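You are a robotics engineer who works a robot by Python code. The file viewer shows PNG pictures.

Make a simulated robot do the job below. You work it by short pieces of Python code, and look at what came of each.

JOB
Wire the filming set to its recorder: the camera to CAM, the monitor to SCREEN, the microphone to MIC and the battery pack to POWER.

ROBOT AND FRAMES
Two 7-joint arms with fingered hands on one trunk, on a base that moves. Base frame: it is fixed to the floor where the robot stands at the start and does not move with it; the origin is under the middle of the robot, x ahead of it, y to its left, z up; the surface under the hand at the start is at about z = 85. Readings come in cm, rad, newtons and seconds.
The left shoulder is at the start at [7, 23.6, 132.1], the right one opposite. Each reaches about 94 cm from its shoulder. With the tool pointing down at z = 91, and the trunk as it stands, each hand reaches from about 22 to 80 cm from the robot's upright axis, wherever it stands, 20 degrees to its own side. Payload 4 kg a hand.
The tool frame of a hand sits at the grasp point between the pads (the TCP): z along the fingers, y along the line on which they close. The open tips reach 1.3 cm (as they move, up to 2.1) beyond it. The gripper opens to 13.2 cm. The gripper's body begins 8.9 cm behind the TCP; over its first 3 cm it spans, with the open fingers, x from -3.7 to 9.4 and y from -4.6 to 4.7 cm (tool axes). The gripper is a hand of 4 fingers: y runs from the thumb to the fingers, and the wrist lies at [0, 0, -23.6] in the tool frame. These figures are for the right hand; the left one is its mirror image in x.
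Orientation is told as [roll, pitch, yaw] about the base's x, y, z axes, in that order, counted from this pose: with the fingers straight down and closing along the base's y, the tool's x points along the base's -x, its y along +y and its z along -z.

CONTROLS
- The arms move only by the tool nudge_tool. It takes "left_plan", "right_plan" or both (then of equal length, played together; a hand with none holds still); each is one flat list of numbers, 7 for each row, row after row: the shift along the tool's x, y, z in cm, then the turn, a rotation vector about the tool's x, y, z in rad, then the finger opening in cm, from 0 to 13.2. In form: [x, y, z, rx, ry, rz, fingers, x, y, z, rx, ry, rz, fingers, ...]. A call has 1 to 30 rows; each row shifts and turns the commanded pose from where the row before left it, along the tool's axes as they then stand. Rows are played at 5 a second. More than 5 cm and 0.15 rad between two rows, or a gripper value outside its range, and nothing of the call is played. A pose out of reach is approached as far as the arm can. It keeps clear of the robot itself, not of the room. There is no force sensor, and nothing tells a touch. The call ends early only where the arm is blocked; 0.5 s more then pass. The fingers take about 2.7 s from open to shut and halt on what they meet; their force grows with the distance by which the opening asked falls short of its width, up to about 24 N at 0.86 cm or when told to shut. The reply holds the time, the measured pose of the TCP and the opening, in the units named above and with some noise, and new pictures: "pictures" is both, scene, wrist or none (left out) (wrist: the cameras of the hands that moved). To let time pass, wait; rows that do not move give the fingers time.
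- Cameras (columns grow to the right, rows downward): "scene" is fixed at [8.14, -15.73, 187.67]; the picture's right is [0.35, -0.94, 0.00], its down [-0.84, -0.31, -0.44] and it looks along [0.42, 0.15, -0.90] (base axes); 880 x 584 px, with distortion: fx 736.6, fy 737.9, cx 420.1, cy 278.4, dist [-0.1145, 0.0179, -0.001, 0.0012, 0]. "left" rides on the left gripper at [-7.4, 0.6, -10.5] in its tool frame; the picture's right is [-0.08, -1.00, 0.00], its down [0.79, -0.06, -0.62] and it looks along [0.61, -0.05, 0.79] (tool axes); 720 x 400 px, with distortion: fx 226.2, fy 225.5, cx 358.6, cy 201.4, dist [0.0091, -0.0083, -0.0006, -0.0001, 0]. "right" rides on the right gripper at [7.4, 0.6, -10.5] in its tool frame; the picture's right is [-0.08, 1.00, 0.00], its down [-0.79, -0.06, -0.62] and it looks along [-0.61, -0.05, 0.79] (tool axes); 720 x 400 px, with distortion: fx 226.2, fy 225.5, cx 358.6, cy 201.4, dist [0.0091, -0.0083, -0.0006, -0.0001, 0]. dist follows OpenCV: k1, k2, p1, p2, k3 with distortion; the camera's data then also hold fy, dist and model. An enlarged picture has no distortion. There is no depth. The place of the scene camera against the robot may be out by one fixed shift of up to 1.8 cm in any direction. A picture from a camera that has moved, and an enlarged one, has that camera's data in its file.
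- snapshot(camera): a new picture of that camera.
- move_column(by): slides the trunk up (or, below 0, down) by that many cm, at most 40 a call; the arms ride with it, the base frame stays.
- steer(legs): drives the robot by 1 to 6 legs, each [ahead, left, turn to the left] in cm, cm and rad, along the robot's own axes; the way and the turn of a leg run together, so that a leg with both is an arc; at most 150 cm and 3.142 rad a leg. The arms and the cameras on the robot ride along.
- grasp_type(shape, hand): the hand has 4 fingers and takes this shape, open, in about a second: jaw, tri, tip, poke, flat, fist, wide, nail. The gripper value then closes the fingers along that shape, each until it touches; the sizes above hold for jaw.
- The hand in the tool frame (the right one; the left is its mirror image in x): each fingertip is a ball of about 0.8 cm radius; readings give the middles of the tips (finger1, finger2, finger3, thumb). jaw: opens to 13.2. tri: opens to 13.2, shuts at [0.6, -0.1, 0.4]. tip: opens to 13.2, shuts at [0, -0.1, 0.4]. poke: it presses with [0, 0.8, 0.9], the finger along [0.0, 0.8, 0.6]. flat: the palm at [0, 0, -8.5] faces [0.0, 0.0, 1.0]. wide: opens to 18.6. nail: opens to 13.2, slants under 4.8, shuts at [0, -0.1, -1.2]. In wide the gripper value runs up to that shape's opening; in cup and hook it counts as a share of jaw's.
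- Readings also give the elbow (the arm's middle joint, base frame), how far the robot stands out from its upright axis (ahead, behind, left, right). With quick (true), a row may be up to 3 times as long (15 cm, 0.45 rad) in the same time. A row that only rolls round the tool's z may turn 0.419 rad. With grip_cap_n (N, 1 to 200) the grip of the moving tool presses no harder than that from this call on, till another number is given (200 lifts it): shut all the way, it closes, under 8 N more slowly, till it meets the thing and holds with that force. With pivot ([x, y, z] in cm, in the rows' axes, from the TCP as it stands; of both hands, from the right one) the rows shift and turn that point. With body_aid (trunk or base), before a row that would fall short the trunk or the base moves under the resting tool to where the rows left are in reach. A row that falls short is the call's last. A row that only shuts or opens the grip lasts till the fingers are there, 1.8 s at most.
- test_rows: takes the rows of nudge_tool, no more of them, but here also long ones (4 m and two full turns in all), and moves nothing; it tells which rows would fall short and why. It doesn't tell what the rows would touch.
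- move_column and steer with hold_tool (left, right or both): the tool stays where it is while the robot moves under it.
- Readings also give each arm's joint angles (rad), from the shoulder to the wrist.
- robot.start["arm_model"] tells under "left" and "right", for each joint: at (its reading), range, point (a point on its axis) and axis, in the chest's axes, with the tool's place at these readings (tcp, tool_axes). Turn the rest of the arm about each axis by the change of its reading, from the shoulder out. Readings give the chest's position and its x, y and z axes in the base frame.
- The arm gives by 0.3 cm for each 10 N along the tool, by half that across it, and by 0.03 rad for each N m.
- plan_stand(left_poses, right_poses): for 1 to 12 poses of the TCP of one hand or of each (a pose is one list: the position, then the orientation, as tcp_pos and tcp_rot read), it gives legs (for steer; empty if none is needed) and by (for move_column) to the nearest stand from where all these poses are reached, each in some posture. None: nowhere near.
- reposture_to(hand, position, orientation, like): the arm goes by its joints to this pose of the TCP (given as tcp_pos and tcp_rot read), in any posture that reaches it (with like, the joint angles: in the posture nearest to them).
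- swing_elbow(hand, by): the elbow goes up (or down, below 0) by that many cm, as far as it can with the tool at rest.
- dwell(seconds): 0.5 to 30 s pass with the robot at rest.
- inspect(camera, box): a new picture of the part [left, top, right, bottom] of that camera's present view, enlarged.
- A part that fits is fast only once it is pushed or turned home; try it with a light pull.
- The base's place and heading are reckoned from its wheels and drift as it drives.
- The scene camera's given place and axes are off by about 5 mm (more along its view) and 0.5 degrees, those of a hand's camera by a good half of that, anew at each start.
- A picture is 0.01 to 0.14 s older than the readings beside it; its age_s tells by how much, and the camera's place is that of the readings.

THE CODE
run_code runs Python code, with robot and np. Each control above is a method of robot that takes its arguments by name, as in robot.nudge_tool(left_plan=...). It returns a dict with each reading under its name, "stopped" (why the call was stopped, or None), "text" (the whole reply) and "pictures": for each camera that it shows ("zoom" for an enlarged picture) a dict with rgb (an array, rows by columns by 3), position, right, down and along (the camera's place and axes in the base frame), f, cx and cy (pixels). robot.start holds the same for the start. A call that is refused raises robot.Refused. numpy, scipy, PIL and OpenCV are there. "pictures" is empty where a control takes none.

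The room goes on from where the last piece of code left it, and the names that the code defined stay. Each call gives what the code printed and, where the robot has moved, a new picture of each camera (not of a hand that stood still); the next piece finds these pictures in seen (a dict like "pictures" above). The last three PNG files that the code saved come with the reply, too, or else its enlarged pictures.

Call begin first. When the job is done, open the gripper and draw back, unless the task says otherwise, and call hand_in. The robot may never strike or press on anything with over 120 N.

Request:
begin()

```text
The code runs in /workdir/runs/start0.
time_s: 0.0
left_tcp_pos: [61.41, 27.02, 116.78]
left_tcp_rot: [0.0, 0.001, -0.001]
left_width: 13.18
left_shape: jaw
left_fingertips: [[-2.33, 7.37, 0.63], [-0.05, 7.38, 0.55], [2.31, 7.42, 0.48], [-0.02, -7.61, 0.42]]
left_joint angles: [2.164, 0.513, -2.143, 1.321, -1.461, 0.553, -2.452]
left_elbow: [34.19, 38.24, 148.37]
right_tcp_pos: [44.37, -19.72, 112.03]
right_tcp_rot: [0.001, 0.002, -0.001]
right_width: 13.19
right_shape: jaw
right_fingertips: [[2.3, 7.4, 0.49], [0.0, 7.42, 0.44], [-2.3, 7.37, 0.47], [0.02, -7.5, 0.41]]
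right_joint angles: [2.089, 0.763, -1.829, 2.14, -1.461, 0.367, 1.351]
right_elbow: [31.1, -45.33, 144.81]
trunk travel left (down, up): [-80.0, 14.0]
robot x, y, heading: [0.32, 0.21, -0.005]
stands out: [71.5, 28.8, 46.8, 52.7]
chest position: [0.5, -0.04, 132.09]
chest axes: [[1.0, 0.0, -0.0038], [0.0, 1.0, 0.0], [0.0038, 0.0, 1.0]]
at 0 s; pictures: scene, right, left
```

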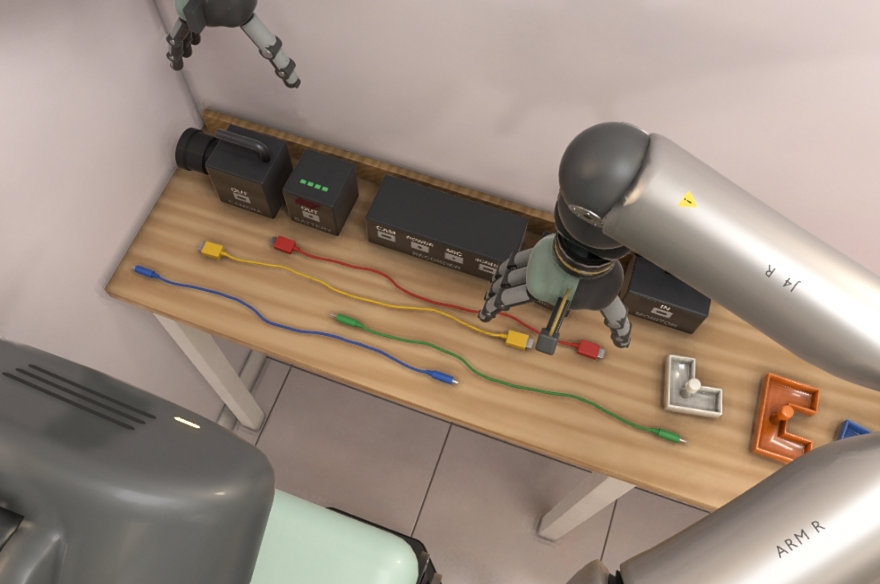

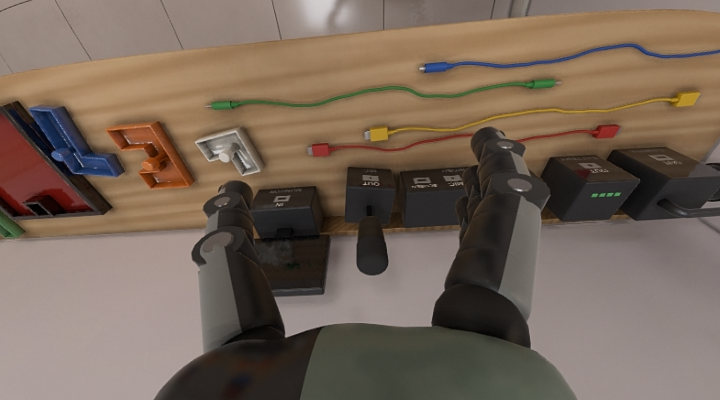

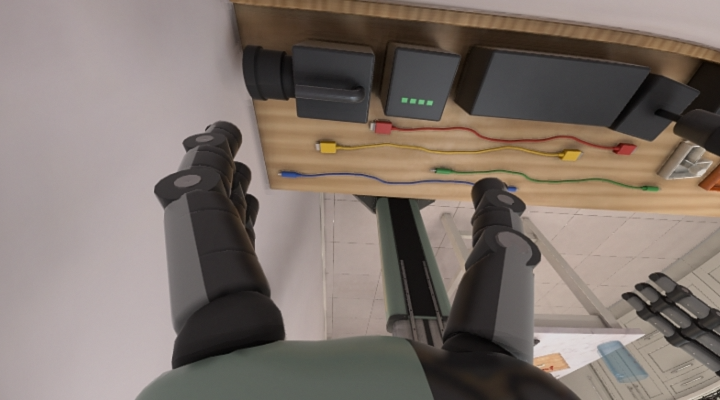

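```python
import numpy as np, cv2, json
from PIL import Image
print(robot.start.keys())
print(robot.start['arm_model'])
for k,v in robot.start['pictures'].items():
    print(k,{a:b for a,b in v.items() if a!='rgb'})
def zoom(cam,box,name):
    r=robot.inspect(camera=cam,box=box)
    p=r['pictures']['zoom']
    Image.fromarray(p['rgb']).save(name)
    print(name,p['rgb'].shape,{a:b for a,b in p.items() if a!='rgb'})
    return p
z1=zoom('scene',[170,110,370,250],'z1.png')
z2=zoom('scene',[355,170,545,300],'z2.png')
z3=zoom('scene',[560,250,730,370],'z3.png')
```

```text
dict_keys(['stopped', 'text', 'time_s', 'left_tcp_pos', 'left_tcp_rot', 'left_width', 'left_shape', 'left_fingertips', 'left_joint angles', 'left_elbow', 'right_tcp_pos', 'right_tcp_rot', 'right_width', 'right_shape', 'right_fingertips', 'right_joint angles', 'right_elbow', 'trunk travel left (down, up)', 'robot x, y, heading', 'stands out', 'chest position', 'chest axes', 'pictures', 'arm_model'])
{'left': {'at': [2.16473, 0.51313, -2.14361, 1.32052, -1.46119, 0.55257, -2.45254], 'range': [[-1.15192, 2.96706], [-0.40143, 2.56563], [-2.56563, 2.56563], [0.03491, 2.51327], [-1.46608, 1.46608], [-2.00713, 2.00713], [-3.00197, 3.00197]], 'point': [[6.5, 16.23, 0.05], [6.5, 23.55, 0.05], [14.0, 28.67, 5.16], [33.54, 38.31, 16.4], [57.76, 23.9, 15.6], [60.43, 27.08, 8.94], [60.46, 27.08, 3.44]], 'axis': [[0.0, -1.0, 0.0], [-0.5627, 0.0, 0.8267], [-0.7202, -0.4909, -0.4902], [0.253, 0.4721, -0.8444], [-0.5378, -0.6569, -0.5284], [-0.7717, 0.6359, -0.0052], [-0.0067, 0.0, 1.0]], 'slides': [False, False, False, False, False, False, False], 'tcp': [60.58, 27.08, -14.69], 'tool_axes': [[-1.0, 0.0001, -0.0067], [0.0001, 1.0, 0.0], [0.0067, 0.0, -1.0]]}, 'right': {'at': [2.08898, 0.76201, -1.82893, 2.1403, -1.46084,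 0.366, 1.35071], 'range': [[-1.15192, 2.96706], [-0.40143, 2.56563], [-2.56563, 2.56563], [0.03491, 2.51327], [-1.46608, 1.46608], [-2.00713, 2.00713], [-3.00197, 3.00197]], 'point': [[6.5, -16.22, 0.05], [6.5, -23.55, 0.05], [13.03, -30.74, 3.81], [30.5, -45.33, 12.94], [40.53, -19.04, 11.26], [43.32, -19.65, 3.95], [43.36, -19.65, -1.55]], 'axis': [[0.0, -1.0, 0.0], [0.4987, 0.0, -0.8668], [0.6271, -0.6903, 0.3608], [-0.3294, 0.1848, 0.926], [0.9088, -0.2042, 0.364], [0.2186, 0.9758, 0.0016], [0.0068, 0.0001, -1.0]], 'slides': [False, False, False, False, False, False, False], 'tcp': [43.48, -19.65, -19.68], 'tool_axes': [[-1.0, 0.0003, -0.0068], [0.0003, 1.0, 0.0001], [0.0068, 0.0001, -1.0]]}}
scene {'position': array([  8.14, -15.73, 187.67]), 'right': array([ 0.3454, -0.9384,  0.    ]), 'down': array([-0.8407, -0.3095, -0.4443]), 'along': array([ 0.4169,  0.1535, -0.8959]), 'f': 736.6, 'cx': 420.1, 'cy': 278.4, 'fy': 737.9, 'dist': array([-0.1145,  0.0179, -0.001 ,  0.0012,  0.    ]), 'model': 'radial', 'age_s': 0.115}
right {'position': array([ 36.98, -19.19, 122.43]), 'right': array([ 7.890e-02,  9.969e-01, -3.000e-04]), 'down': array([ 0.7849, -0.0619,  0.6166]), 'along': array([ 0.6146, -0.0488, -0.7872]), 'f': 226.2, 'cx': 358.6, 'cy': 201.4, 'fy': 225.5, 'dist': array([ 0.0091, -0.0083, -0.0006, -0.0001,  0.    ]), 'model': 'radial', 'age_s': 0.095}
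left {'position': array([ 68.91,  27.77, 127.23]), 'right': array([ 0.0779, -0.997 ,  0.0011]), 'down': array([-0.7845, -0.0607,  0.6171]), 'along': array([-0.6151, -0.049 , -0.7869]), 'f': 226.2, 'cx': 358.6, 'cy': 201.4, 'fy': 225.5, 'dist': array([ 0.0091, -0.0083, -0.0006, -0.0001,  0.    ]), 'model': 'radial', 'age_s': 0.117}
z1.png (580, 880, 3) {'position': array([  8.14, -15.73, 187.67]), 'right': array([ 0.3454, -0.9384,  0.    ]), 'down': array([-0.8407, -0.3095, -0.4443]), 'along': array([ 0.4169,  0.1535, -0.8959]), 'f': 2988.2, 'cx': 1059.4, 'cy': 695.1, 'age_s': 0.115}
z2.png (580, 880, 3) {'position': array([  8.14, -15.73, 187.67]), 'right': array([ 0.3454, -0.9384,  0.    ]), 'down': array([-0.8407, -0.3095, -0.4443]), 'along': array([ 0.4169,  0.1535, -0.8959]), 'f': 3276.7, 'cx': 306.1, 'cy': 483.7, 'age_s': 0.115}
z3.png (580, 880, 3) {'position': array([  8.14, -15.73, 187.67]), 'right': array([ 0.3454, -0.9384,  0.    ]), 'down': array([-0.8407, -0.3095, -0.4443]), 'along': array([ 0.4169,  0.1535, -0.8959]), 'f': 3493.5, 'cx': -643.7, 'cy': 136.4, 'age_s': 0.115}
at 0 s; pictures: z1.png, z2.png, z3.png
```

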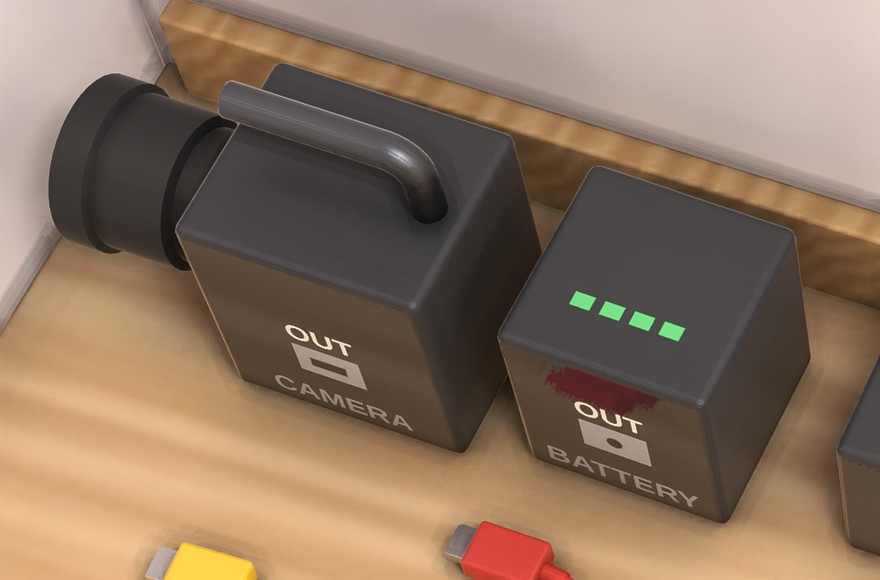

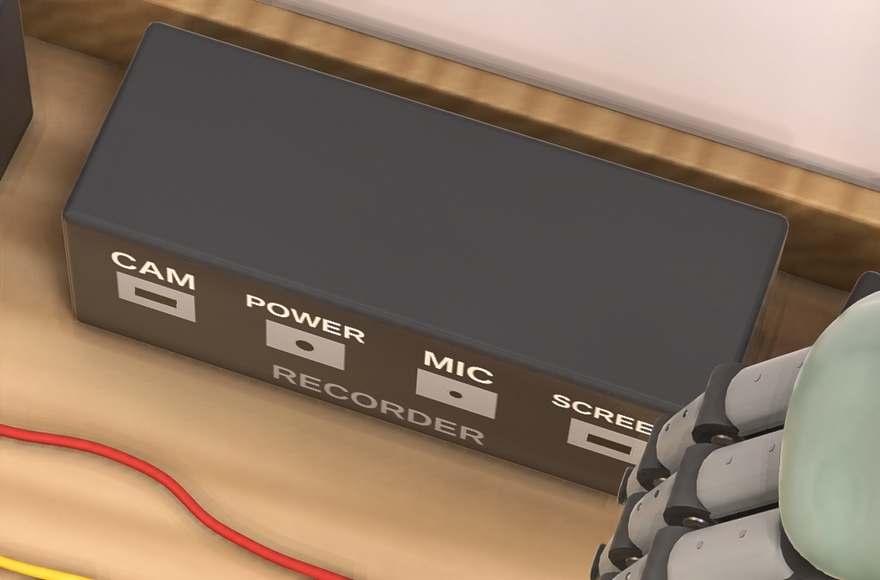

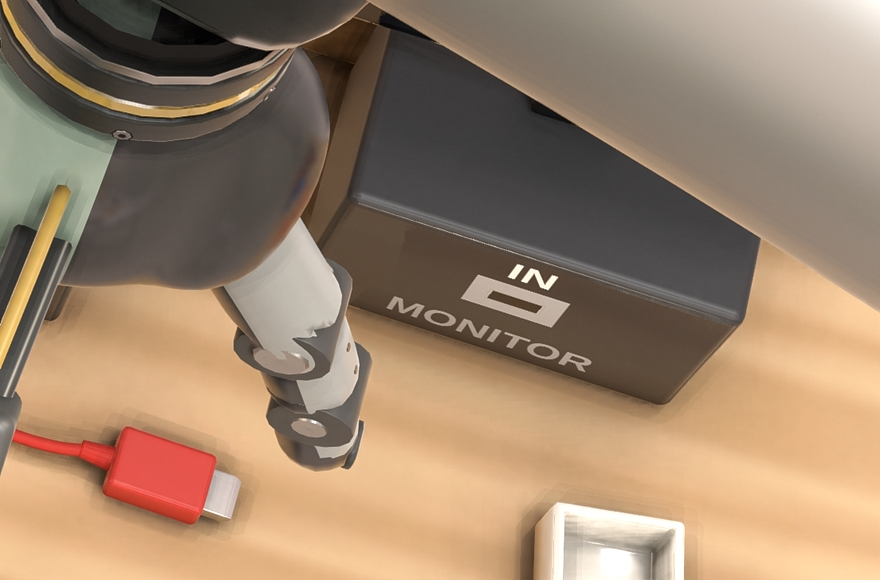

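```python
z4=zoom('scene',[120,215,270,315],'z4.png')
z5=zoom('scene',[320,300,470,400],'z5.png')
z6=zoom('scene',[590,380,740,480],'z6.png')
```

```text
z4.png (580, 880, 3) {'position': array([  8.14, -15.73, 187.67]), 'right': array([ 0.3454, -0.9384,  0.    ]), 'down': array([-0.8407, -0.3095, -0.4443]), 'along': array([ 0.4169,  0.1535, -0.8959]), 'f': 4162.4, 'cx': 1733.0, 'cy': 366.6, 'age_s': 0.115}
z5.png (580, 880, 3) {'position': array([  8.14, -15.73, 187.67]), 'right': array([ 0.3454, -0.9384,  0.    ]), 'down': array([-0.8407, -0.3095, -0.4443]), 'along': array([ 0.4169,  0.1535, -0.8959]), 'f': 4249.7, 'cx': 586.2, 'cy': -124.7, 'age_s': 0.115}
z6.png (580, 880, 3) {'position': array([  8.14, -15.73, 187.67]), 'right': array([ 0.3454, -0.9384,  0.    ]), 'down': array([-0.8407, -0.3095, -0.4443]), 'along': array([ 0.4169,  0.1535, -0.8959]), 'f': 4053.9, 'cx': -938.3, 'cy': -563.1, 'age_s': 0.115}
at 0 s; pictures: z4.png, z5.png, z6.png
```

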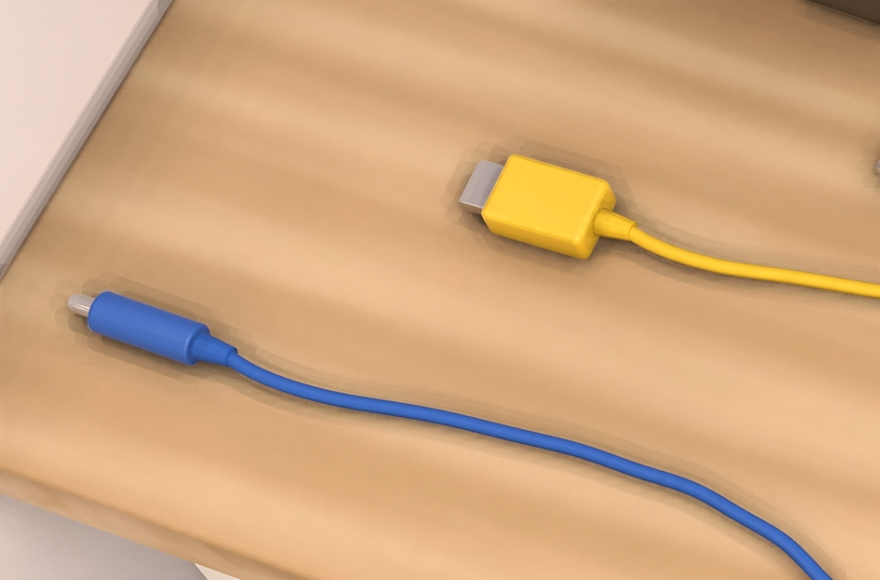

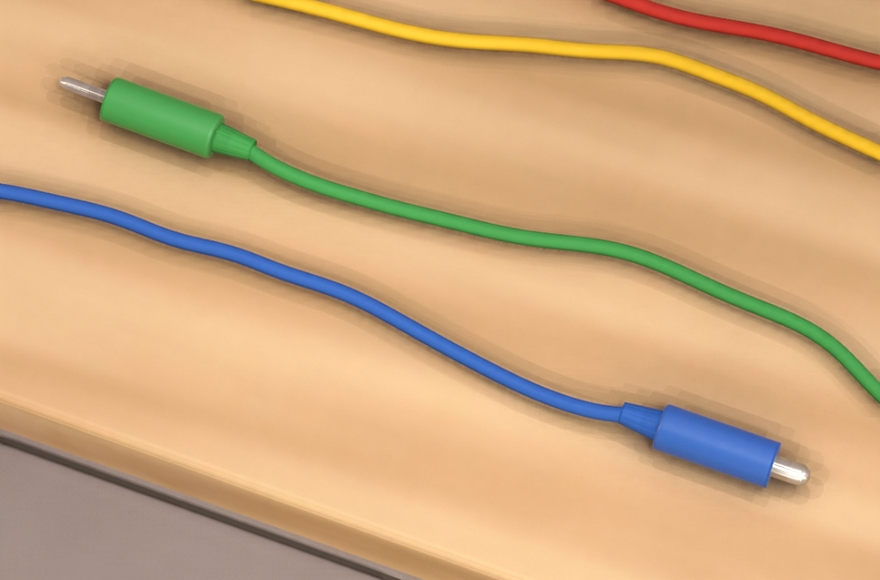

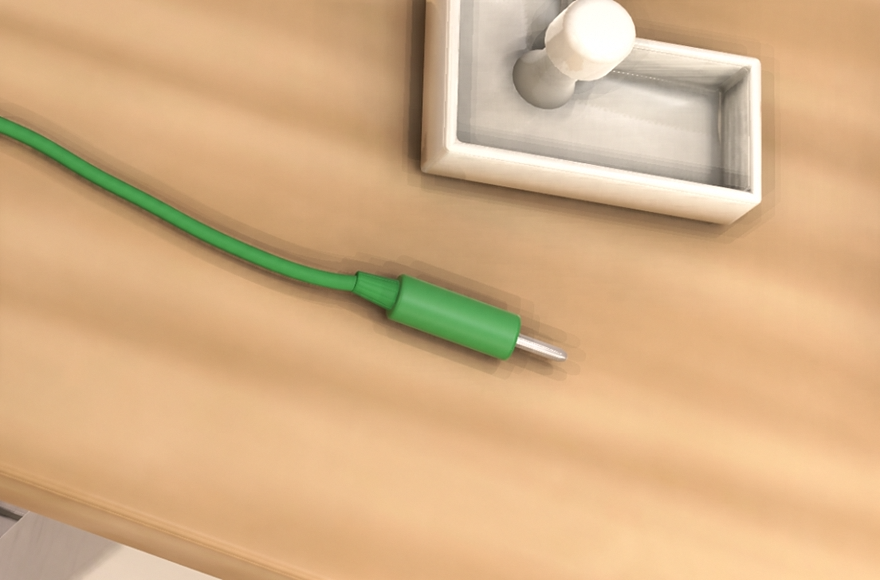

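```python
from scipy.spatial.transform import Rotation as Rot
np.set_printoptions(precision=2,suppress=True,linewidth=150)
def ray(p,u,v):
    if 'dist' in p and p.get('dist') is not None:
        K=np.array([[p['f'],0,p['cx']],[0,p.get('fy',p['f']),p['cy']],[0,0,1.]])
        x,y=cv2.undistortPoints(np.array([[[u,v]]],float),K,np.array(p['dist'],float))[0,0]
    else:
        x=(u-p['cx'])/p['f']; y=(v-p['cy'])/p['f']
    d=np.array(p['right'])*x+np.array(p['down'])*y+np.array(p['along'])
    return np.array(p['position'],float),d/np.linalg.norm(d)
def onz(p,u,v,z):
    o,d=ray(p,u,v); return o+d*(z-o[2])/d[2]
def onplane(p,u,v,p0,n):
    o,d=ray(p,u,v); return o+d*np.dot(np.array(p0)-o,n)/np.dot(d,n)
def proj(p,X):
    X=np.array(X,float)-p['position']
    c=np.array([X@p['right'],X@p['down'],X@p['along']])
    if 'dist' in p and p.get('dist') is not None:
        K=np.array([[p['f'],0,p['cx']],[0,p.get('fy',p['f']),p['cy']],[0,0,1.]])
        return cv2.projectPoints(c[None],np.zeros(3),np.zeros(3),K,np.array(p['dist'],float))[0][0,0]
    return np.array([p['cx']+p['f']*c[0]/c[2],p['cy']+p['f']*c[1]/c[2]])
def tri(obs):
    A=np.zeros((3,3));b=np.zeros(3);R=[]
    for p,u,v in obs:
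        o,d=ray(p,u,v);M=np.eye(3)-np.outer(d,d);A+=M;b+=M@o;R.append((o,M))
    X=np.linalg.solve(A,b)
    return X,np.array([np.linalg.norm(M@(X-o)) for o,M in R])
S0=robot.start['pictures']['scene'];R0=robot.start['pictures']['right'];L0=robot.start['pictures']['left']
for n,p,u,v in [('cam bl',z1,243,379),('cam br',z1,462,452),('bat bl',z1,534,458),('bat br',z1,725,523),('rec bl',z2,76,319),('rec b..',z2,615,493),('mon br',z3,664,404),('mon b',z3,355,308),('blueL tip',z4,68,302),('blueL back',z4,200,345),('yelL tip',z4,468,182),('yelL back',z4,600,215),('greenL tip',z5,60,82),('greenL back',z5,217,136),('blueR tip',z5,809,476),('blueR back',z5,660,425),('greenR tip',z6,566,356),('greenR back',z6,395,298),('redR tip',z3,236,498),('redR back',z3,113,458)]:
    print(n,onz(p,u,v,85 if 'tip' not in n and 'back' not in n else 85.6))
for n,a,b in [('greenR',(668,435),(222,105)),('greenL',(346,320),(545,84)),('blueR',(441,377),(436,68)),('yelR',(517,340),(379,134)),('redR',(588,349),(321,150)),('redL',(285,244),(608,131)),('yelL',(212,249),(686,99))]:
    print(n,tri([(S0,*a),(R0,*b)]))
for n,u,v in [('fl',107,290),('bl',177,172),('f',710,511)]:
    print(n,onz(S0,u,v,85))
```

```text
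cam bl [57.9 37.8 85. ]
cam br [57.85 28.01 85.  ]
bat bl [58.59 25.19 85.  ]
bat br [58.47 16.87 85.  ]
rec bl [59.25 11.88 85.  ]
rec b.. [59.3  -8.39 85.  ]
mon br [ 61.33 -40.18  85.  ]
mon b [ 61.21 -30.27  85.  ]
blueL tip [41.64 45.54 85.6 ]
blueL back [41.73 41.46 85.6 ]
yelL tip [48.82 36.97 85.6 ]
yelL back [49.16 33.02 85.6 ]
greenL tip [45.21 12.6  85.6 ]
greenL back [45.22  8.16 85.6 ]
blueR tip [41.8  -9.28 85.6 ]
blueR back [41.77 -5.33 85.6 ]
greenR tip [ 44.44 -42.86  85.6 ]
greenR back [ 44.41 -38.5   85.6 ]
redR tip [ 53.31 -28.17  85.6 ]
redR back [ 53.28 -24.26  85.6 ]
greenR (array([ 44.28, -39.63,  87.54]), array([0.47, 0.47]))
greenL (array([47.15, 11.12, 80.59]), array([0.11, 0.11]))
blueR (array([44.26, -6.04, 77.04]), array([0.3, 0.3]))
yelR (array([ 63.07, -15.19,  56.97]), array([0.02, 0.02]))
redR (array([ 47.96, -24.47,  97.98]), array([0.15, 0.15]))
redL (array([55.98, 25.71, 81.35]), array([0.13, 0.13]))
yelL (array([50.96, 36.92, 81.16]), array([0.11, 0.11]))
fl [36.9  47.54 85.  ]
bl [60.54 47.72 85.  ]
f [ 36.13 -48.03  85.  ]
at 0 s; pictures: none, as the robot has not moved
```

```python
import time
RZ0=np.diag([-1.,1,-1])
def Rm(rpy): return Rot.from_euler('xyz',rpy).as_matrix()@RZ0
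def rpy_of(R): return Rot.from_matrix(R@RZ0).as_euler('xyz')
last=dict(robot.start)
def upd(r):
    global last
    for k,v in r.items():
        if k not in('pictures','text'): last[k]=v
    if r.get('stopped'): print('STOPPED:',r['stopped'])
    return r
def meas(h): return np.array(last[h+'_tcp_pos'],float),Rm(last[h+'_tcp_rot'])
cmd={h:[*meas(h),13.2] for h in('left','right')}
def show(h):
    print(h,'pos',np.array(last[h+'_tcp_pos']),'rot',last[h+'_tcp_rot'],'w',last[h+'_width'],'cmd',cmd[h][0],'j',last[h+'_joint angles'],'elb',last[h+'_elbow'],'t',last['time_s'])
def grip(h,w,cap=None,pics='none',n=1):
    kw={h+'_plan':[0,0,0,0,0,0,w]*n,'pictures':pics}
    if cap: kw['grip_cap_n']=cap
    cmd[h][2]=w
    return upd(robot.nudge_tool(**kw))
for sh in ['tip','nail','tri']:
    r=upd(robot.grasp_type(shape=sh,hand='right'))
    print(sh,r['right_width'],r['right_fingertips'])
    for w in [6,4,3,2,1.2,0]:
        r=grip('right',w,n=2)
        print(' ',w,r['right_width'],r['right_fingertips'])
print(r['text'])
```

```text
tip 13.2 [[2.34, 9.68, -0.72], [0.0, 7.42, 0.44], [-2.3, 9.61, -0.68], [-0.03, -7.62, 0.36]]
  6 6.0 [[2.23, 9.74, -0.79], [0.0, 3.7, 0.59], [-2.32, 9.68, -0.83], [-0.06, -3.97, 0.45]]
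  4 3.91 [[2.35, 10.18, -1.17], [0.11, 2.75, 0.47], [-2.27, 10.43, -1.18], [0.06, -2.95, 0.39]]
  3 2.95 [[2.24, 9.98, -1.04], [0.05, 2.22, 0.5], [-2.31, 10.05, -0.95], [0.02, -2.43, 0.21]]
  2 2.07 [[2.28, 10.32, -1.26], [0.02, 1.85, 0.43], [-2.25, 10.34, -1.28], [0.0, -1.86, 0.35]]
  1.2 1.12 [[2.26, 9.81, -0.84], [0.03, 1.29, 0.48], [-2.28, 9.74, -0.81], [-0.01, -1.5, 0.3]]
  0 0.0 [[2.27, 9.22, -0.29], [0.0, 0.35, 0.46], [-2.27, 9.21, -0.31], [-0.07, -0.74, 0.23]]
nail 13.16 [[2.29, 9.85, -0.84], [-0.05, 6.65, 0.83], [-2.25, 9.78, -0.8], [0.04, -6.73, 0.66]]
  6 6.08 [[2.28, 9.93, -0.92], [-0.01, 3.42, -0.3], [-2.29, 9.81, -0.93], [-0.04, -3.81, -0.45]]
  4 4.04 [[2.36, 10.25, -1.15], [0.02, 2.77, -1.09], [-2.33, 10.2, -1.21], [-0.04, -2.94, -1.27]]
  3 2.92 [[2.29, 10.3, -1.25], [0.01, 2.2, -1.08], [-2.31, 10.36, -1.31], [-0.02, -2.48, -1.21]]
  2 1.89 [[2.3, 9.94, -0.88], [-0.03, 1.8, -1.15], [-2.38, 9.87, -0.85], [0.04, -2.03, -1.2]]
  1.2 1.25 [[2.37, 10.03, -1.08], [0.01, 1.36, -1.11], [-2.3, 9.99, -1.12], [0.03, -1.54, -1.27]]
  0 0.01 [[2.29, 9.24, -0.32], [-0.03, 0.4, -1.23], [-2.32, 9.2, -0.34], [0.03, -0.76, -1.39]]
tri 13.15 [[2.27, 7.42, 0.48], [0.07, 6.53, 0.81], [-2.26, 10.16, -1.13], [0.01, -7.0, 0.61]]
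  6 6.06 [[2.33, 3.73, 0.38], [0.02, 3.64, 0.51], [-2.29, 10.34, -1.17], [0.06, -4.11, 0.41]]
  4 3.99 [[2.33, 2.71, 0.64], [0.03, 2.68, 0.49], [-2.29, 10.34, -1.17], [0.02, -2.81, 0.33]]
  3 3.02 [[2.33, 2.29, 0.44], [0.01, 2.34, 0.54], [-2.29, 10.34, -1.17], [0.01, -2.38, 0.29]]
  2 1.99 [[2.34, 1.84, 0.58], [-0.03, 1.73, 0.5], [-2.24, 10.0, -1.01], [0.01, -1.94, 0.3]]
  1.2 1.1 [[2.23, 1.34, 0.54], [-0.07, 1.36, 0.58], [-2.24, 10.21, -1.24], [0.02, -1.4, 0.32]]
  0 0.0 [[2.3, -1.04, -0.24], [0.02, 0.82, 0.59], [-2.33, 9.58, -0.77], [0.06, -0.39, 0.22]]
time_s: 31.4
left_tcp_pos: [61.41, 27.0, 116.83]
left_tcp_rot: [0.0, 0.001, -0.001]
left_width: 13.18
left_shape: jaw
left_fingertips: [[-2.33, 7.37, 0.63], [-0.05, 7.38, 0.55], [2.31, 7.42, 0.48], [-0.02, -7.61, 0.42]]
left_joint angles: [2.164, 0.511, -2.143, 1.318, -1.463, 0.555, -2.454]
left_elbow: [34.19, 38.24, 148.37]
right_tcp_pos: [44.27, -19.76, 112.04]
right_tcp_rot: [0.001, 0.003, -0.001]
right_width: 0.0
right_shape: tri
right_fingertips: [[2.3, -1.04, -0.24], [0.02, 0.82, 0.59], [-2.33, 9.58, -0.77], [0.06, -0.39, 0.22]]
right_joint angles: [2.091, 0.763, -1.827, 2.145, -1.463, 0.368, 1.354]
right_elbow: [31.16, -45.67, 144.91]
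right joints allow a turn about the tool's z of: [1.571, -4.363]
trunk travel left (down, up): [-80.0, 14.0]
robot x, y, heading: [0.32, 0.21, -0.005]
stands out: [71.5, 28.8, 46.7, 52.7]
chest position: [0.5, -0.04, 132.09]
chest axes: [[1.0, 0.0, -0.0038], [0.0, 1.0, 0.0], [0.0038, 0.0, 1.0]]
at 32 s; pictures: scene, right
```

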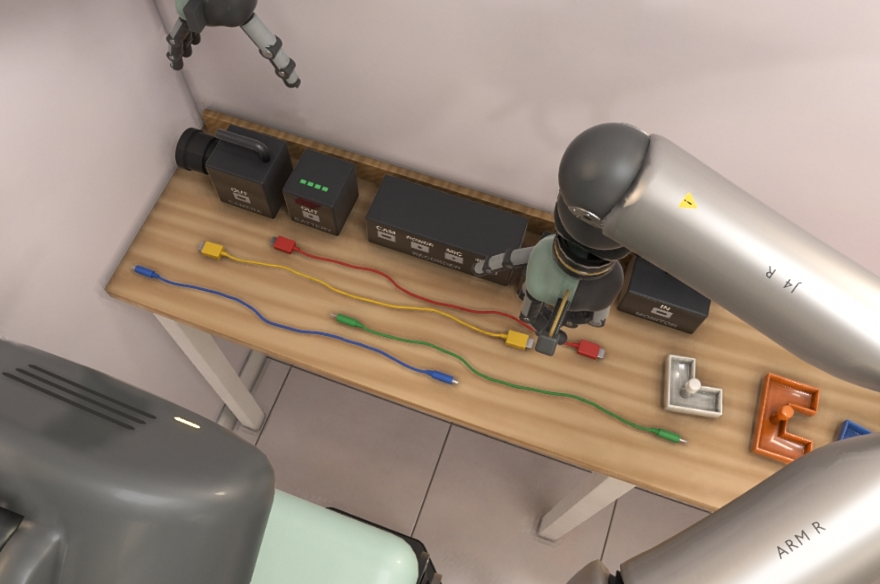

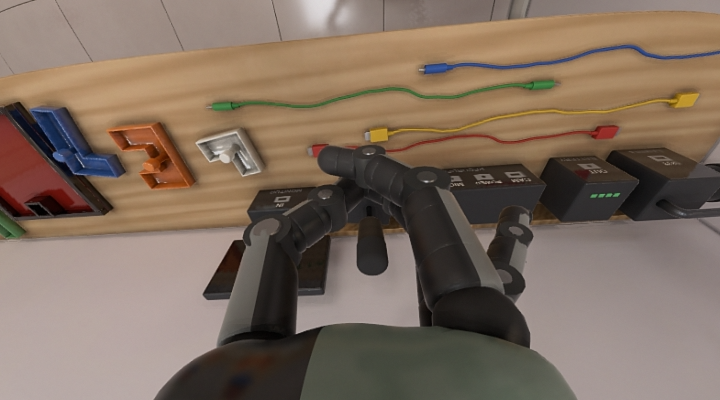

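```python
from scipy.spatial.transform import Slerp
D=np.deg2rad
def rows_to(p0,R0_,p1,R1,w,step=3.0,rstep=0.12,nmin=1):
    rv=Rot.from_matrix(R0_.T@R1).as_rotvec()
    n=max(nmin,int(np.ceil(np.linalg.norm(p1-p0)/step-1e-9)),int(np.ceil(np.linalg.norm(rv)/rstep-1e-9)))
    rows=[];R=R0_.copy();dR=Rot.from_rotvec(rv/n).as_matrix()
    for i in range(n):
        d=R.T@((p1-p0)/n)
        rows.append([*d,*(rv/n),w]);R=R@dR
    return rows
def play(h,rows,pics='none',cap=None,**kw):
    r=None
    for i in range(0,len(rows),30):
        ch=rows[i:i+30]
        k={h+'_plan':[float(x) for row in ch for x in row],'pictures':pics if i+30>=len(rows) else 'none',**kw}
        if cap: k['grip_cap_n']=cap
        r=upd(robot.nudge_tool(**k))
        for row in ch:
            cmd[h][0]=cmd[h][0]+cmd[h][1]@np.array(row[:3]);cmd[h][1]=cmd[h][1]@Rot.from_rotvec(row[3:6]).as_matrix();cmd[h][2]=row[6]
        if r.get('stopped'):
            print(r['text'][:600]);cmd[h][0],cmd[h][1]=meas(h);break
    return r
def move(h,p=None,R=None,w=None,step=3.0,rstep=0.12,pics='none',nmin=1,cap=None,**kw):
    p=cmd[h][0] if p is None else np.array(p,float);R=cmd[h][1] if R is None else R;w=cmd[h][2] if w is None else w
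    return play(h,rows_to(cmd[h][0],cmd[h][1],p,R,w,step,rstep,nmin),pics,cap,**kw)
def test(h,wps):
    p,R,w=cmd[h];rows=[]
    for p1,R1 in wps:
        p1=np.array(p1,float);rows+=rows_to(p,R,p1,R1,w,step=400,rstep=1.0);p,R=p1,R1
    r=robot.test_rows(**{h+'_plan':[float(x) for row in rows for x in row]})
    print(r['text']);return r
def ori(h,yaw=0,a=0,roll=0):
    # yaw: heading of the plug/forward direction (deg), a: forward tilt (deg); camera on the rear side
    B=RZ0 if h=='right' else Rot.from_euler('z',np.pi).as_matrix()@RZ0
    return Rot.from_euler('z',D(yaw)).as_matrix()@Rot.from_euler('x',D(roll)).as_matrix()@Rot.from_euler('y',-D(a)).as_matrix()@B
def flip(p):
    q=dict(p);H,W=p['rgb'].shape[:2]
    q['rgb']=np.ascontiguousarray(p['rgb'][::-1,::-1]);q['right']=-np.array(p['right']);q['down']=-np.array(p['down']);q['cx']=W-1-p['cx'];q['cy']=H-1-p['cy']
    if 'dist' in p: q['dist']=np.array(p['dist'])*[1,1,-1,-1,1]
    return q
def save(p,name): Image.fromarray(p['rgb'] if isinstance(p,dict) else p).save(name)
upd(robot.grasp_type(shape='tip',hand='right'));cmd['right'][2]=13.2
test('right',[([48,-3,98],ori('right',0,25))])
test('left',[([46,24,115],ori('left',-180+1e-3,0)),([46,24,115],ori('left',-90,0)),([46,24,115],ori('left',0,0)),([46,24,100],ori('left',0,25))])
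r=move('right',[48,-3,98],ori('right',0,25),pics='both');show('right')
print(r['pictures']['right'].keys())
```

```text
every row is in reach
right fingertips at the last pose, as now bent (base frame): [[45.5, 6.6, 97.6], [48.2, 3.7, 97.3], [49.5, 7.2, 99.9], [48.1, -9.8, 97.5]]
every row is in reach
left fingertips at the last pose, as now bent (base frame): [[44.1, 16.6, 98.7], [46.1, 16.6, 99.7], [48.2, 16.6, 100.7], [46.1, 31.6, 99.8]]
right pos [47.99 -2.96 97.99] rot [0.003, -0.435, -0.003] w 13.1 cmd [48. -3. 98.] j [1.908, 0.155, -2.079, 2.114, -1.161, -0.351, 1.915] elb [40.44, -26.2, 142.0] t 37.1
dict_keys(['position', 'right', 'down', 'along', 'f', 'cx', 'cy', 'fy', 'dist', 'model', 'age_s', 'rgb'])
at 37 s; pictures: scene, right
```

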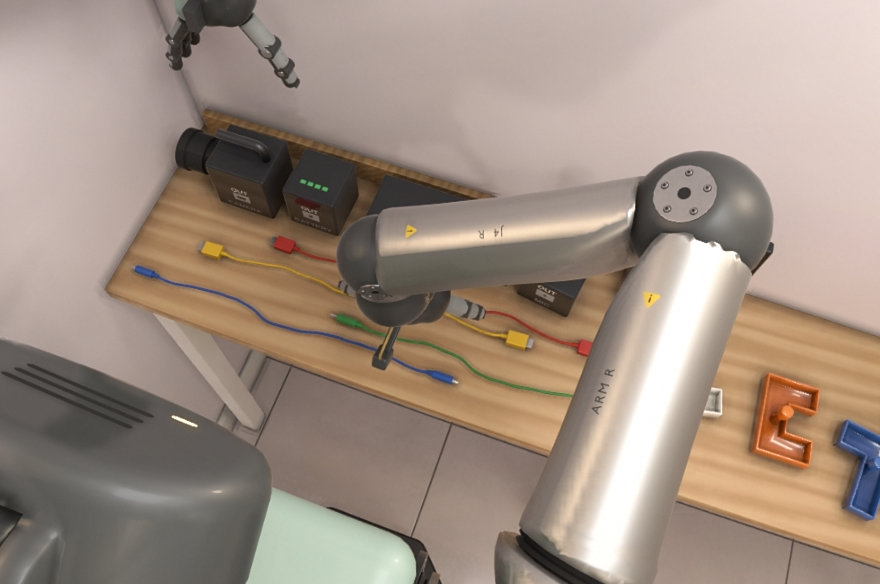

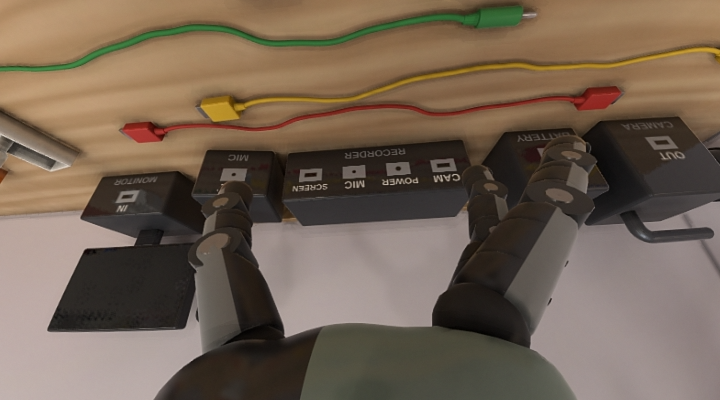

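```python
move('left',[48,26,115],ori('left',-179,0))
move('left',None,ori('left',-90,0));move('left',None,ori('left',0,0));show('left')
upd(robot.grasp_type(shape='tip',hand='left'));cmd['left'][2]=13.2
r=move('left',[48,28,100],ori('left',0,25));show('left')
def zm(cam,box):
    p=robot.inspect(camera=cam,box=[float(b) for b in box])['pictures']['zoom']
    return p if cam=='scene' else flip(p)
p=zm('right',[280,135,470,240]);save(p,'a.png');print(p['rgb'].shape,p['f'])
```

```text
STOPPED: stopped in row 3 (left hand): the arm was blocked; the commanded pose is now the measured one
time_s: 38.0
left_tcp_pos: [58.96, 26.67, 116.19]
left_tcp_rot: [0.004, -0.001, 0.0]
left_width: 13.19
left_shape: jaw
left_fingertips: [[-2.33, 7.37, 0.63], [-0.05, 7.38, 0.55], [2.31, 7.42, 0.48], [-0.02, -7.61, 0.42]]
left_joint angles: [2.224, 0.562, -2.187, 1.485, -1.391, 0.55, -2.339]
left_elbow: [32.48, 39.64, 149.33]
right_tcp_pos: [47.85, -3.18, 98.13]
right_tcp_rot: [0.004, -0.435, -0.003]
right_width: 13.1
right_shape: tip
right_fingertips: [[2.26, 10.2, -1.2], [-0.1, 7.28, 0.47], [-2.24, 10.03, -0.9], [-0.03, -7.51, 0.32]]
right_joint angles: [1.904, 0.154, -2.082, 2.11, -1.157, -0
left pos [ 58.88  26.75 116.45] rot [0.0, -0.004, -3.142] w 13.19 cmd [ 58.96  26.67 116.19] j [2.265, 0.545, -2.255, 1.501, -1.337, 0.597, 0.826] elb [32.06, 39.59, 150.22] t 45.7
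STOPPED: stopped in row 2 (left hand): the arm was blocked; the commanded pose is now the measured one
time_s: 47.4
left_tcp_pos: [58.78, 26.62, 116.24]
left_tcp_rot: [0.0, 0.001, 3.139]
left_width: 13.19
left_shape: tip
left_fingertips: [[-2.31, 10.07, -1.04], [-0.05, 7.38, 0.55], [2.28, 10.09, -1.03], [-0.02, -7.65, 0.32]]
left_joint angles: [2.264, 0.552, -2.251, 1.517, -1.332, 0.585, 0.833]
left_elbow: [31.85, 39.6, 150.23]
right_tcp_pos: [47.86, -2.97, 98.1]
right_tcp_rot: [0.004, -0.435, -0.003]
right_width: 13.1
right_shape: tip
right_fingertips: [[2.26, 10.2, -1.2], [-0.1, 7.28, 0.47], [-2.24, 10.03, -0.9], [-0.03, -7.51, 0.32]]
right_joint angles: [1.904, 0.152, -2.08, 2.11, -1.159, -0
left pos [ 58.78  26.62 116.24] rot [0.0, 0.001, 3.139] w 13.19 cmd [ 58.78  26.62 116.24] j [2.264, 0.552, -2.251, 1.517, -1.332, 0.585, 0.833] elb [31.85, 39.6, 150.23] t 47.4
(399, 720, 3) 856.8
at 47 s; pictures: scene, left, a.png
```

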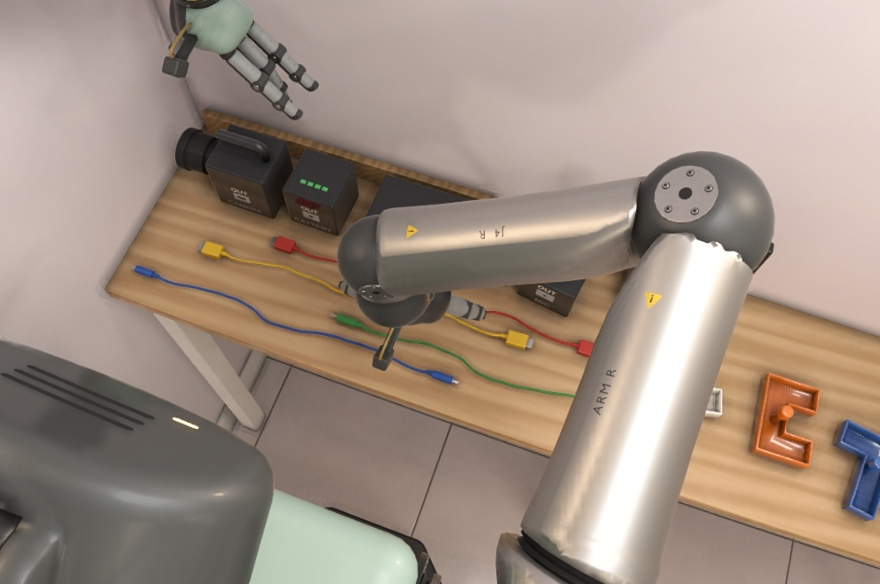

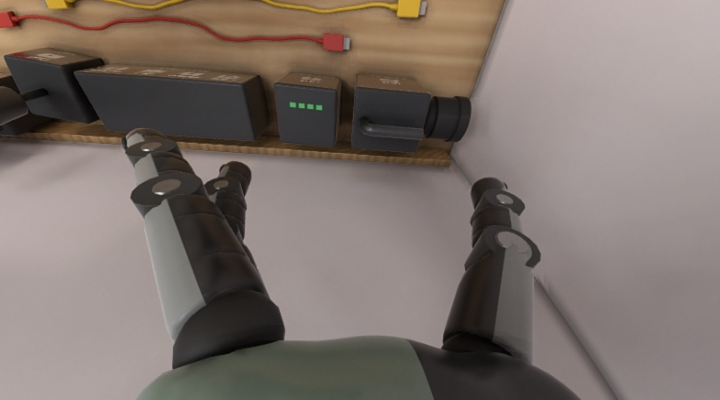

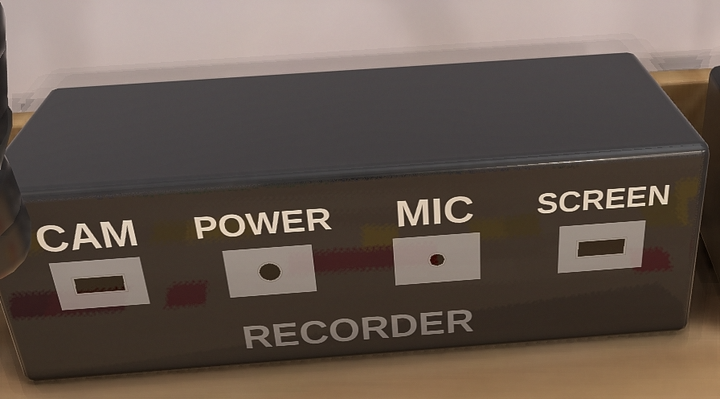

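```python
class Stop(Exception): pass
def play(h,rows,pics='none',cap=None,halt=True,**kw):
    r=None
    for i in range(0,len(rows),30):
        ch=rows[i:i+30]
        k={h+'_plan':[float(x) for row in ch for x in row],'pictures':pics if i+30>=len(rows) else 'none',**kw}
        if cap: k['grip_cap_n']=cap
        r=upd(robot.nudge_tool(**k))
        for row in ch:
            cmd[h][0]=cmd[h][0]+cmd[h][1]@np.array(row[:3]);cmd[h][1]=cmd[h][1]@Rot.from_rotvec(row[3:6]).as_matrix();cmd[h][2]=row[6]
        if r.get('stopped'):
            cmd[h][0],cmd[h][1]=meas(h);show(h)
            if halt: raise Stop(r['stopped'])
            break
    return r
print(last['stands out'])
print('leg R',onz(S0,548,537,0),'leg L',onz(S0,256,427,0),'base',onz(S0,425,542,25),onz(S0,425,542,35),onz(S0,280,490,25),onz(S0,280,490,35))
print('wall/floor',onz(S0,255,443,0),onz(S0,270,365,0))
S=seen['scene']
p=zm('scene',[160,0,340,125]);save(p,'a.png')
p=zm('right',[150,160,330,280]);save(p,'b.png')
p=zm('right',[440,120,640,240]);save(p,'c.png')
```

```text
[64.2, 28.8, 48.2, 34.0]
leg R [ 39.77 -37.58   0.  ] leg L [40.04 41.72  0.  ] base [ 25.68 -10.35  25.  ] [ 24.61 -10.68  35.  ] [24.86 23.09 25.  ] [23.83 20.7  35.  ]
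wall/floor [36.1  40.15  0.  ] [56.93 45.52  0.  ]
at 47 s; pictures: a.png, b.png, c.png
```

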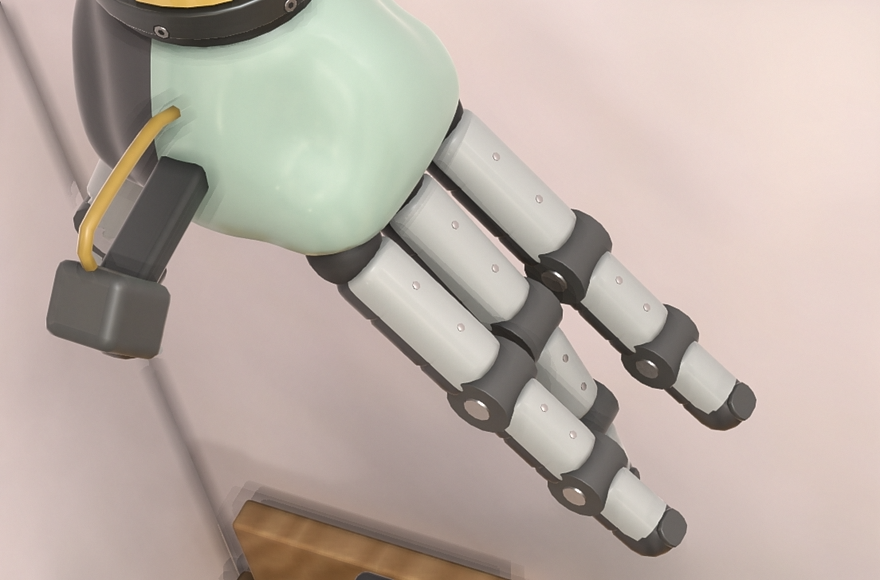

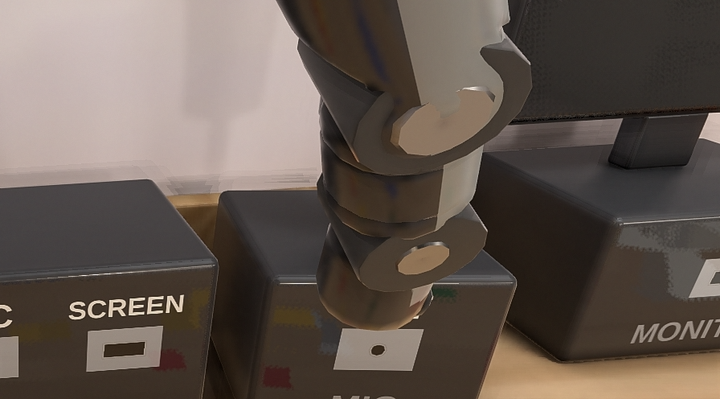

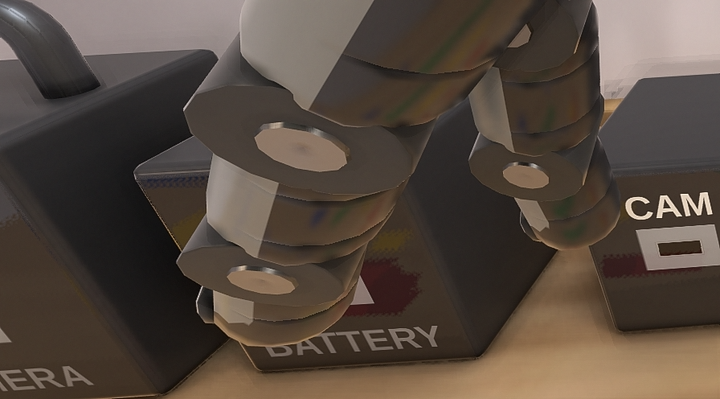

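```python
def resync():
    for h in cmd: cmd[h][0],cmd[h][1]=meas(h)
r=upd(robot.steer(legs=[[0,-14,0]]));print(r['text']);resync()
print({a:b for a,b in r['pictures']['scene'].items() if a!='rgb'})
```

```text
time_s: 49.2
left_tcp_pos: [58.86, 12.63, 116.23]
left_tcp_rot: [-0.003, 0.003, 3.137]
left_width: 13.19
left_shape: tip
left_fingertips: [[-2.31, 10.07, -1.04], [-0.05, 7.38, 0.55], [2.28, 10.09, -1.03], [-0.02, -7.65, 0.32]]
left_joint angles: [2.264, 0.55, -2.25, 1.517, -1.332, 0.585, 0.833]
left_elbow: [32.01, 25.82, 150.45]
right_tcp_pos: [47.94, -17.11, 98.21]
right_tcp_rot: [0.004, -0.435, -0.005]
right_width: 13.1
right_shape: tip
right_fingertips: [[2.26, 10.2, -1.2], [-0.1, 7.28, 0.47], [-2.24, 10.03, -0.9], [-0.03, -7.51, 0.32]]
right_joint angles: [1.904, 0.154, -2.08, 2.11, -1.159, -0.354, 1.915]
right_elbow: [40.41, -39.84, 141.97]
trunk travel left (down, up): [-80.0, 14.0]
robot x, y, heading: [0.06, -14.24, -0.002]
stands out: [64.2, 28.8, 48.0, 34.2]
chest position: [0.63, -13.97, 132.08]
chest axes: [[1.0, -0.0012, -0.0038], [0.0012, 1.0, 0.0007], [0.0038, -0.0007, 1.0]]
{'position': array([  8.14, -15.73, 187.67]), 'right': array([ 0.35, -0.94,  0.  ]), 'down': array([-0.84, -0.31, -0.44]), 'along': array([ 0.42,  0.15, -0.9 ]), 'f': 736.6, 'cx': 420.1, 'cy': 278.4, 'fy': 737.9, 'dist': array([-0.11,  0.02, -0.  ,  0.  ,  0.  ]), 'model': 'radial', 'age_s': 0.099}
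at 49 s; pictures: scene, right, left
```

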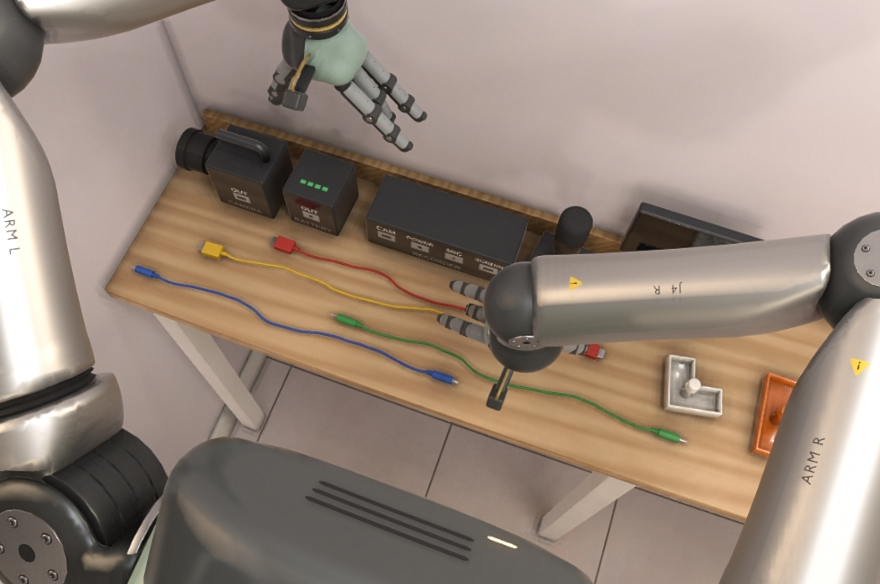

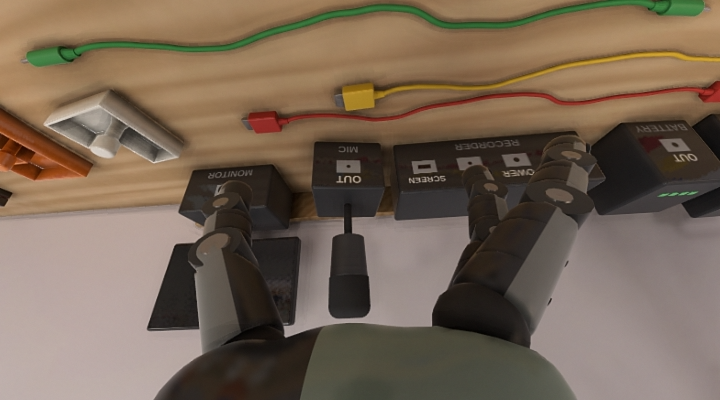

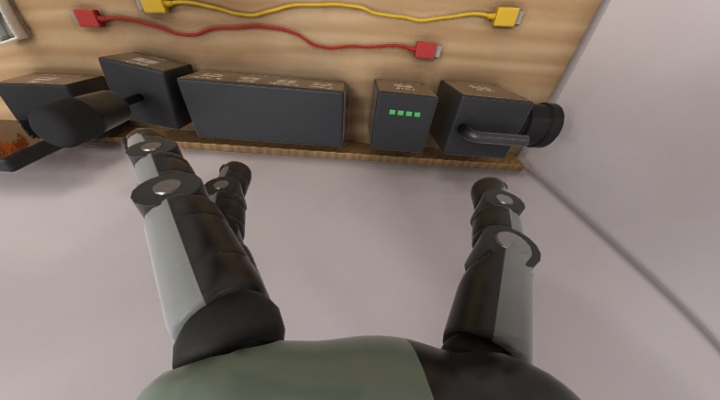

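```python
from scipy import ndimage as ndi
from scipy.optimize import least_squares
SOCK={'camera':[57.9,32.9,88.5],'battery':[58.5,21,88.5],'CAM':[59.25,8.7,88.5],'POWER':[59.25,3.2,88.5],'MIC':[59.25,-2.3,88.5],'SCREEN':[59.25,-7.8,88.5],'mic':[58.5,-19,88.5],'monitor':[61.3,-35.2,88.5]}
for n,p,u,v,x in [('camera',z1,329,367,57.9),('battery',z1,615,443,58.55),('CAM',z2,156,297,59.25),('POWER',z2,305,345,59.25),('MIC',z2,456,394,59.25),('SCREEN',z2,610,444,59.3),('monitor',z3,515,301,61.27)]:
    SOCK[n]=onplane(p,u,v,[x,0,0],[1,0,0]);print(n,SOCK[n])
print(onz(seen['right'],348,143,85),onplane(seen['right'],348,166,[58.5,0,0],[1,0,0]))
def refine_edge(g,a,b,hw=3,n=30,sign=0):
    a=np.array(a,float);b=np.array(b,float);t=(b-a)/np.linalg.norm(b-a);nn=np.array([-t[1],t[0]])
    s=np.arange(-hw,hw+.01,0.25);P=[]
    for f in np.linspace(.12,.88,n):
        c=a+(b-a)*f;pts=c[None]+s[:,None]*nn
        v=ndi.map_coordinates(g,[pts[:,1],pts[:,0]],order=1,mode='nearest')
        d=np.gradient(v);d=np.abs(d) if sign==0 else np.maximum(d*sign,0)
        w=np.maximum(d-0.4*d.max(),0)
        if w.sum()>0:P.append(c+nn*(w@s)/w.sum())
    P=np.array(P)
    for it in range(3):
        m=P.mean(0);u=np.linalg.svd(P-m)[2];e=(P-m)@u[1]
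        k=np.abs(e)<max(0.3,2*e.std());P=P[k]
    return np.array([*u[1],-u[1]@m]),e.std()
def isect(l1,l2):
    x=np.cross(l1,l2);return x[:2]/x[2]
def find_plate(p,X):
    g=cv2.GaussianBlur(p['rgb'].astype(np.float32).mean(2),(0,0),0.8)
    c=proj(p,X);pred=np.array([proj(p,np.array(X)+[0,sy*1.4,sz*0.9]) for sy,sz in[(1,1),(-1,1),(-1,-1),(1,-1)]])
    A=abs(cv2.contourArea(pred.astype(np.float32)));best=None
    for th in range(70,175,10):
        m=(g>th).astype(np.uint8);m=cv2.morphologyEx(m,cv2.MORPH_OPEN,np.ones((3,3),np.uint8))
        cs,_=cv2.findContours(m,cv2.RETR_LIST,cv2.CHAIN_APPROX_NONE)
        for cc in cs:
            a=cv2.contourArea(cc)
            if not 0.6*A<a<1.5*A: continue
            q=cv2.approxPolyDP(cc,0.03*cv2.arcLength(cc,True),True)[:,0]
            if len(q)!=4: continue
            aq=cv2.contourArea(q)
            if abs(aq/a-1)>0.12: continue
            d=np.linalg.norm(q.mean(0)-c)/np.sqrt(A)
            if d>1.1: continue
            sc=abs(aq/a-1)+0.2*d
            if best is None or sc<best[0]: best=(sc,q.astype(float))
    if best is None: return None
    q=best[1];pp=pred-pred.mean(0)+q.mean(0)
    idx=[np.argmin(np.linalg.norm(q-x,axis=1)) for x in pp]
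    if len(set(idx))<4: return None
    q=q[idx]
    for hw in(4,2.5):
        L=[refine_edge(g,q[i],q[(i+1)%4],hw) for i in range(4)]
        q=np.array([isect(L[i-1][0],L[i][0]) for i in range(4)])
    if max(l[1] for l in L)>0.6: return None
    return q
def curcam(cam):
    return robot.snapshot(camera=cam)['pictures'][cam]
def zoom_at(cam,X,wpx=None,base=None):
    b=base or curcam(cam);H,W=b['rgb'].shape[:2]
    wpx=wpx or W/6;hpx=wpx*H/W
    if (np.array(X)-b['position'])@b['along']<1: return None
    u,v=proj(b,X)
    if not(8<u<W-8 and 8<v<H-8): return None
    u=np.clip(u,wpx/2,W-wpx/2);v=np.clip(v,hpx/2,H-hpx/2)
    return zm(cam,[u-wpx/2,v-hpx/2,u+wpx/2,v+hpx/2])
def tile(ims,cols,sz=None):
    ims=[cv2.resize(i,sz,interpolation=cv2.INTER_AREA) if sz else i for i in ims]
    while len(ims)%cols: ims.append(np.zeros_like(ims[0]))
    return np.vstack([np.hstack(ims[i:i+cols]) for i in range(0,len(ims),cols)])
SOCK['mic']=np.array([58.5,-18.3,88.6])
ims=[]
for cam in['scene','right']:
    b=curcam(cam)
    for n,X in SOCK.items():
        t0=time.time();p=zoom_at(cam,X,base=b)
        if p is None: continue
        q=find_plate(p,X);im=p['rgb'].copy()
        if q is not None: cv2.polylines(im,[(q*16).astype(np.int32)],True,(0,255,0),1,cv2.LINE_AA,4)
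        ims.append(im);print(cam,n,None if q is None else q.mean(0),proj(p,X),p['f'],round(time.time()-t0,2))
save(tile(ims,4,(400,240)),'a.png')
print(robot.snapshot(camera='right').keys())
```

```text
camera [57.9  33.1  88.44]
battery [58.55 21.13 88.52]
CAM [59.25  8.64 88.57]
POWER [59.25  3.13 88.57]
MIC [59.25 -2.38 88.56]
SCREEN [59.3  -7.91 88.44]
monitor [ 61.27 -34.34  88.63]
[ 58.91 -18.83  85.  ] [ 58.5  -18.84  88.84]
scene camera [445.6  291.81] [445.05 293.09] 4291.4 2.11
scene battery [442.78 290.88] [443.09 292.2 ] 4354.9 2.12
scene CAM [441.32 289.82] [441.01 290.82] 4379.0 2.13
scene POWER [440.3  289.94] [439.81 290.51] 4383.0 2.1
scene MIC [439.29 289.3 ] [439.25 290.24] 4391.2 2.18
scene SCREEN None [438.51 290.25] 4375.0 2.26
scene mic None [436.93 289.44] 4354.9 2.05
scene monitor None [433.89 287.34] 4245.8 1.96
right battery None [132.52 196.01] 1180.2 1.22
right CAM None [367.3  196.56] 1318.4 1.32
right POWER None [361.94 198.01] 1346.9 1.34
right MIC None [359.44 198.87] 1348.7 1.26
right SCREEN [456.71 160.18] [358.85 198.74] 1350.6 1.36
right mic [384.78 184.29] [359.3  199.02] 1352.4 1.24
right monitor None [359.1 198.7] 1348.7 1.5
dict_keys(['stopped', 'text', 'taken', 'pictures'])
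at 49 s; pictures: a.png
```

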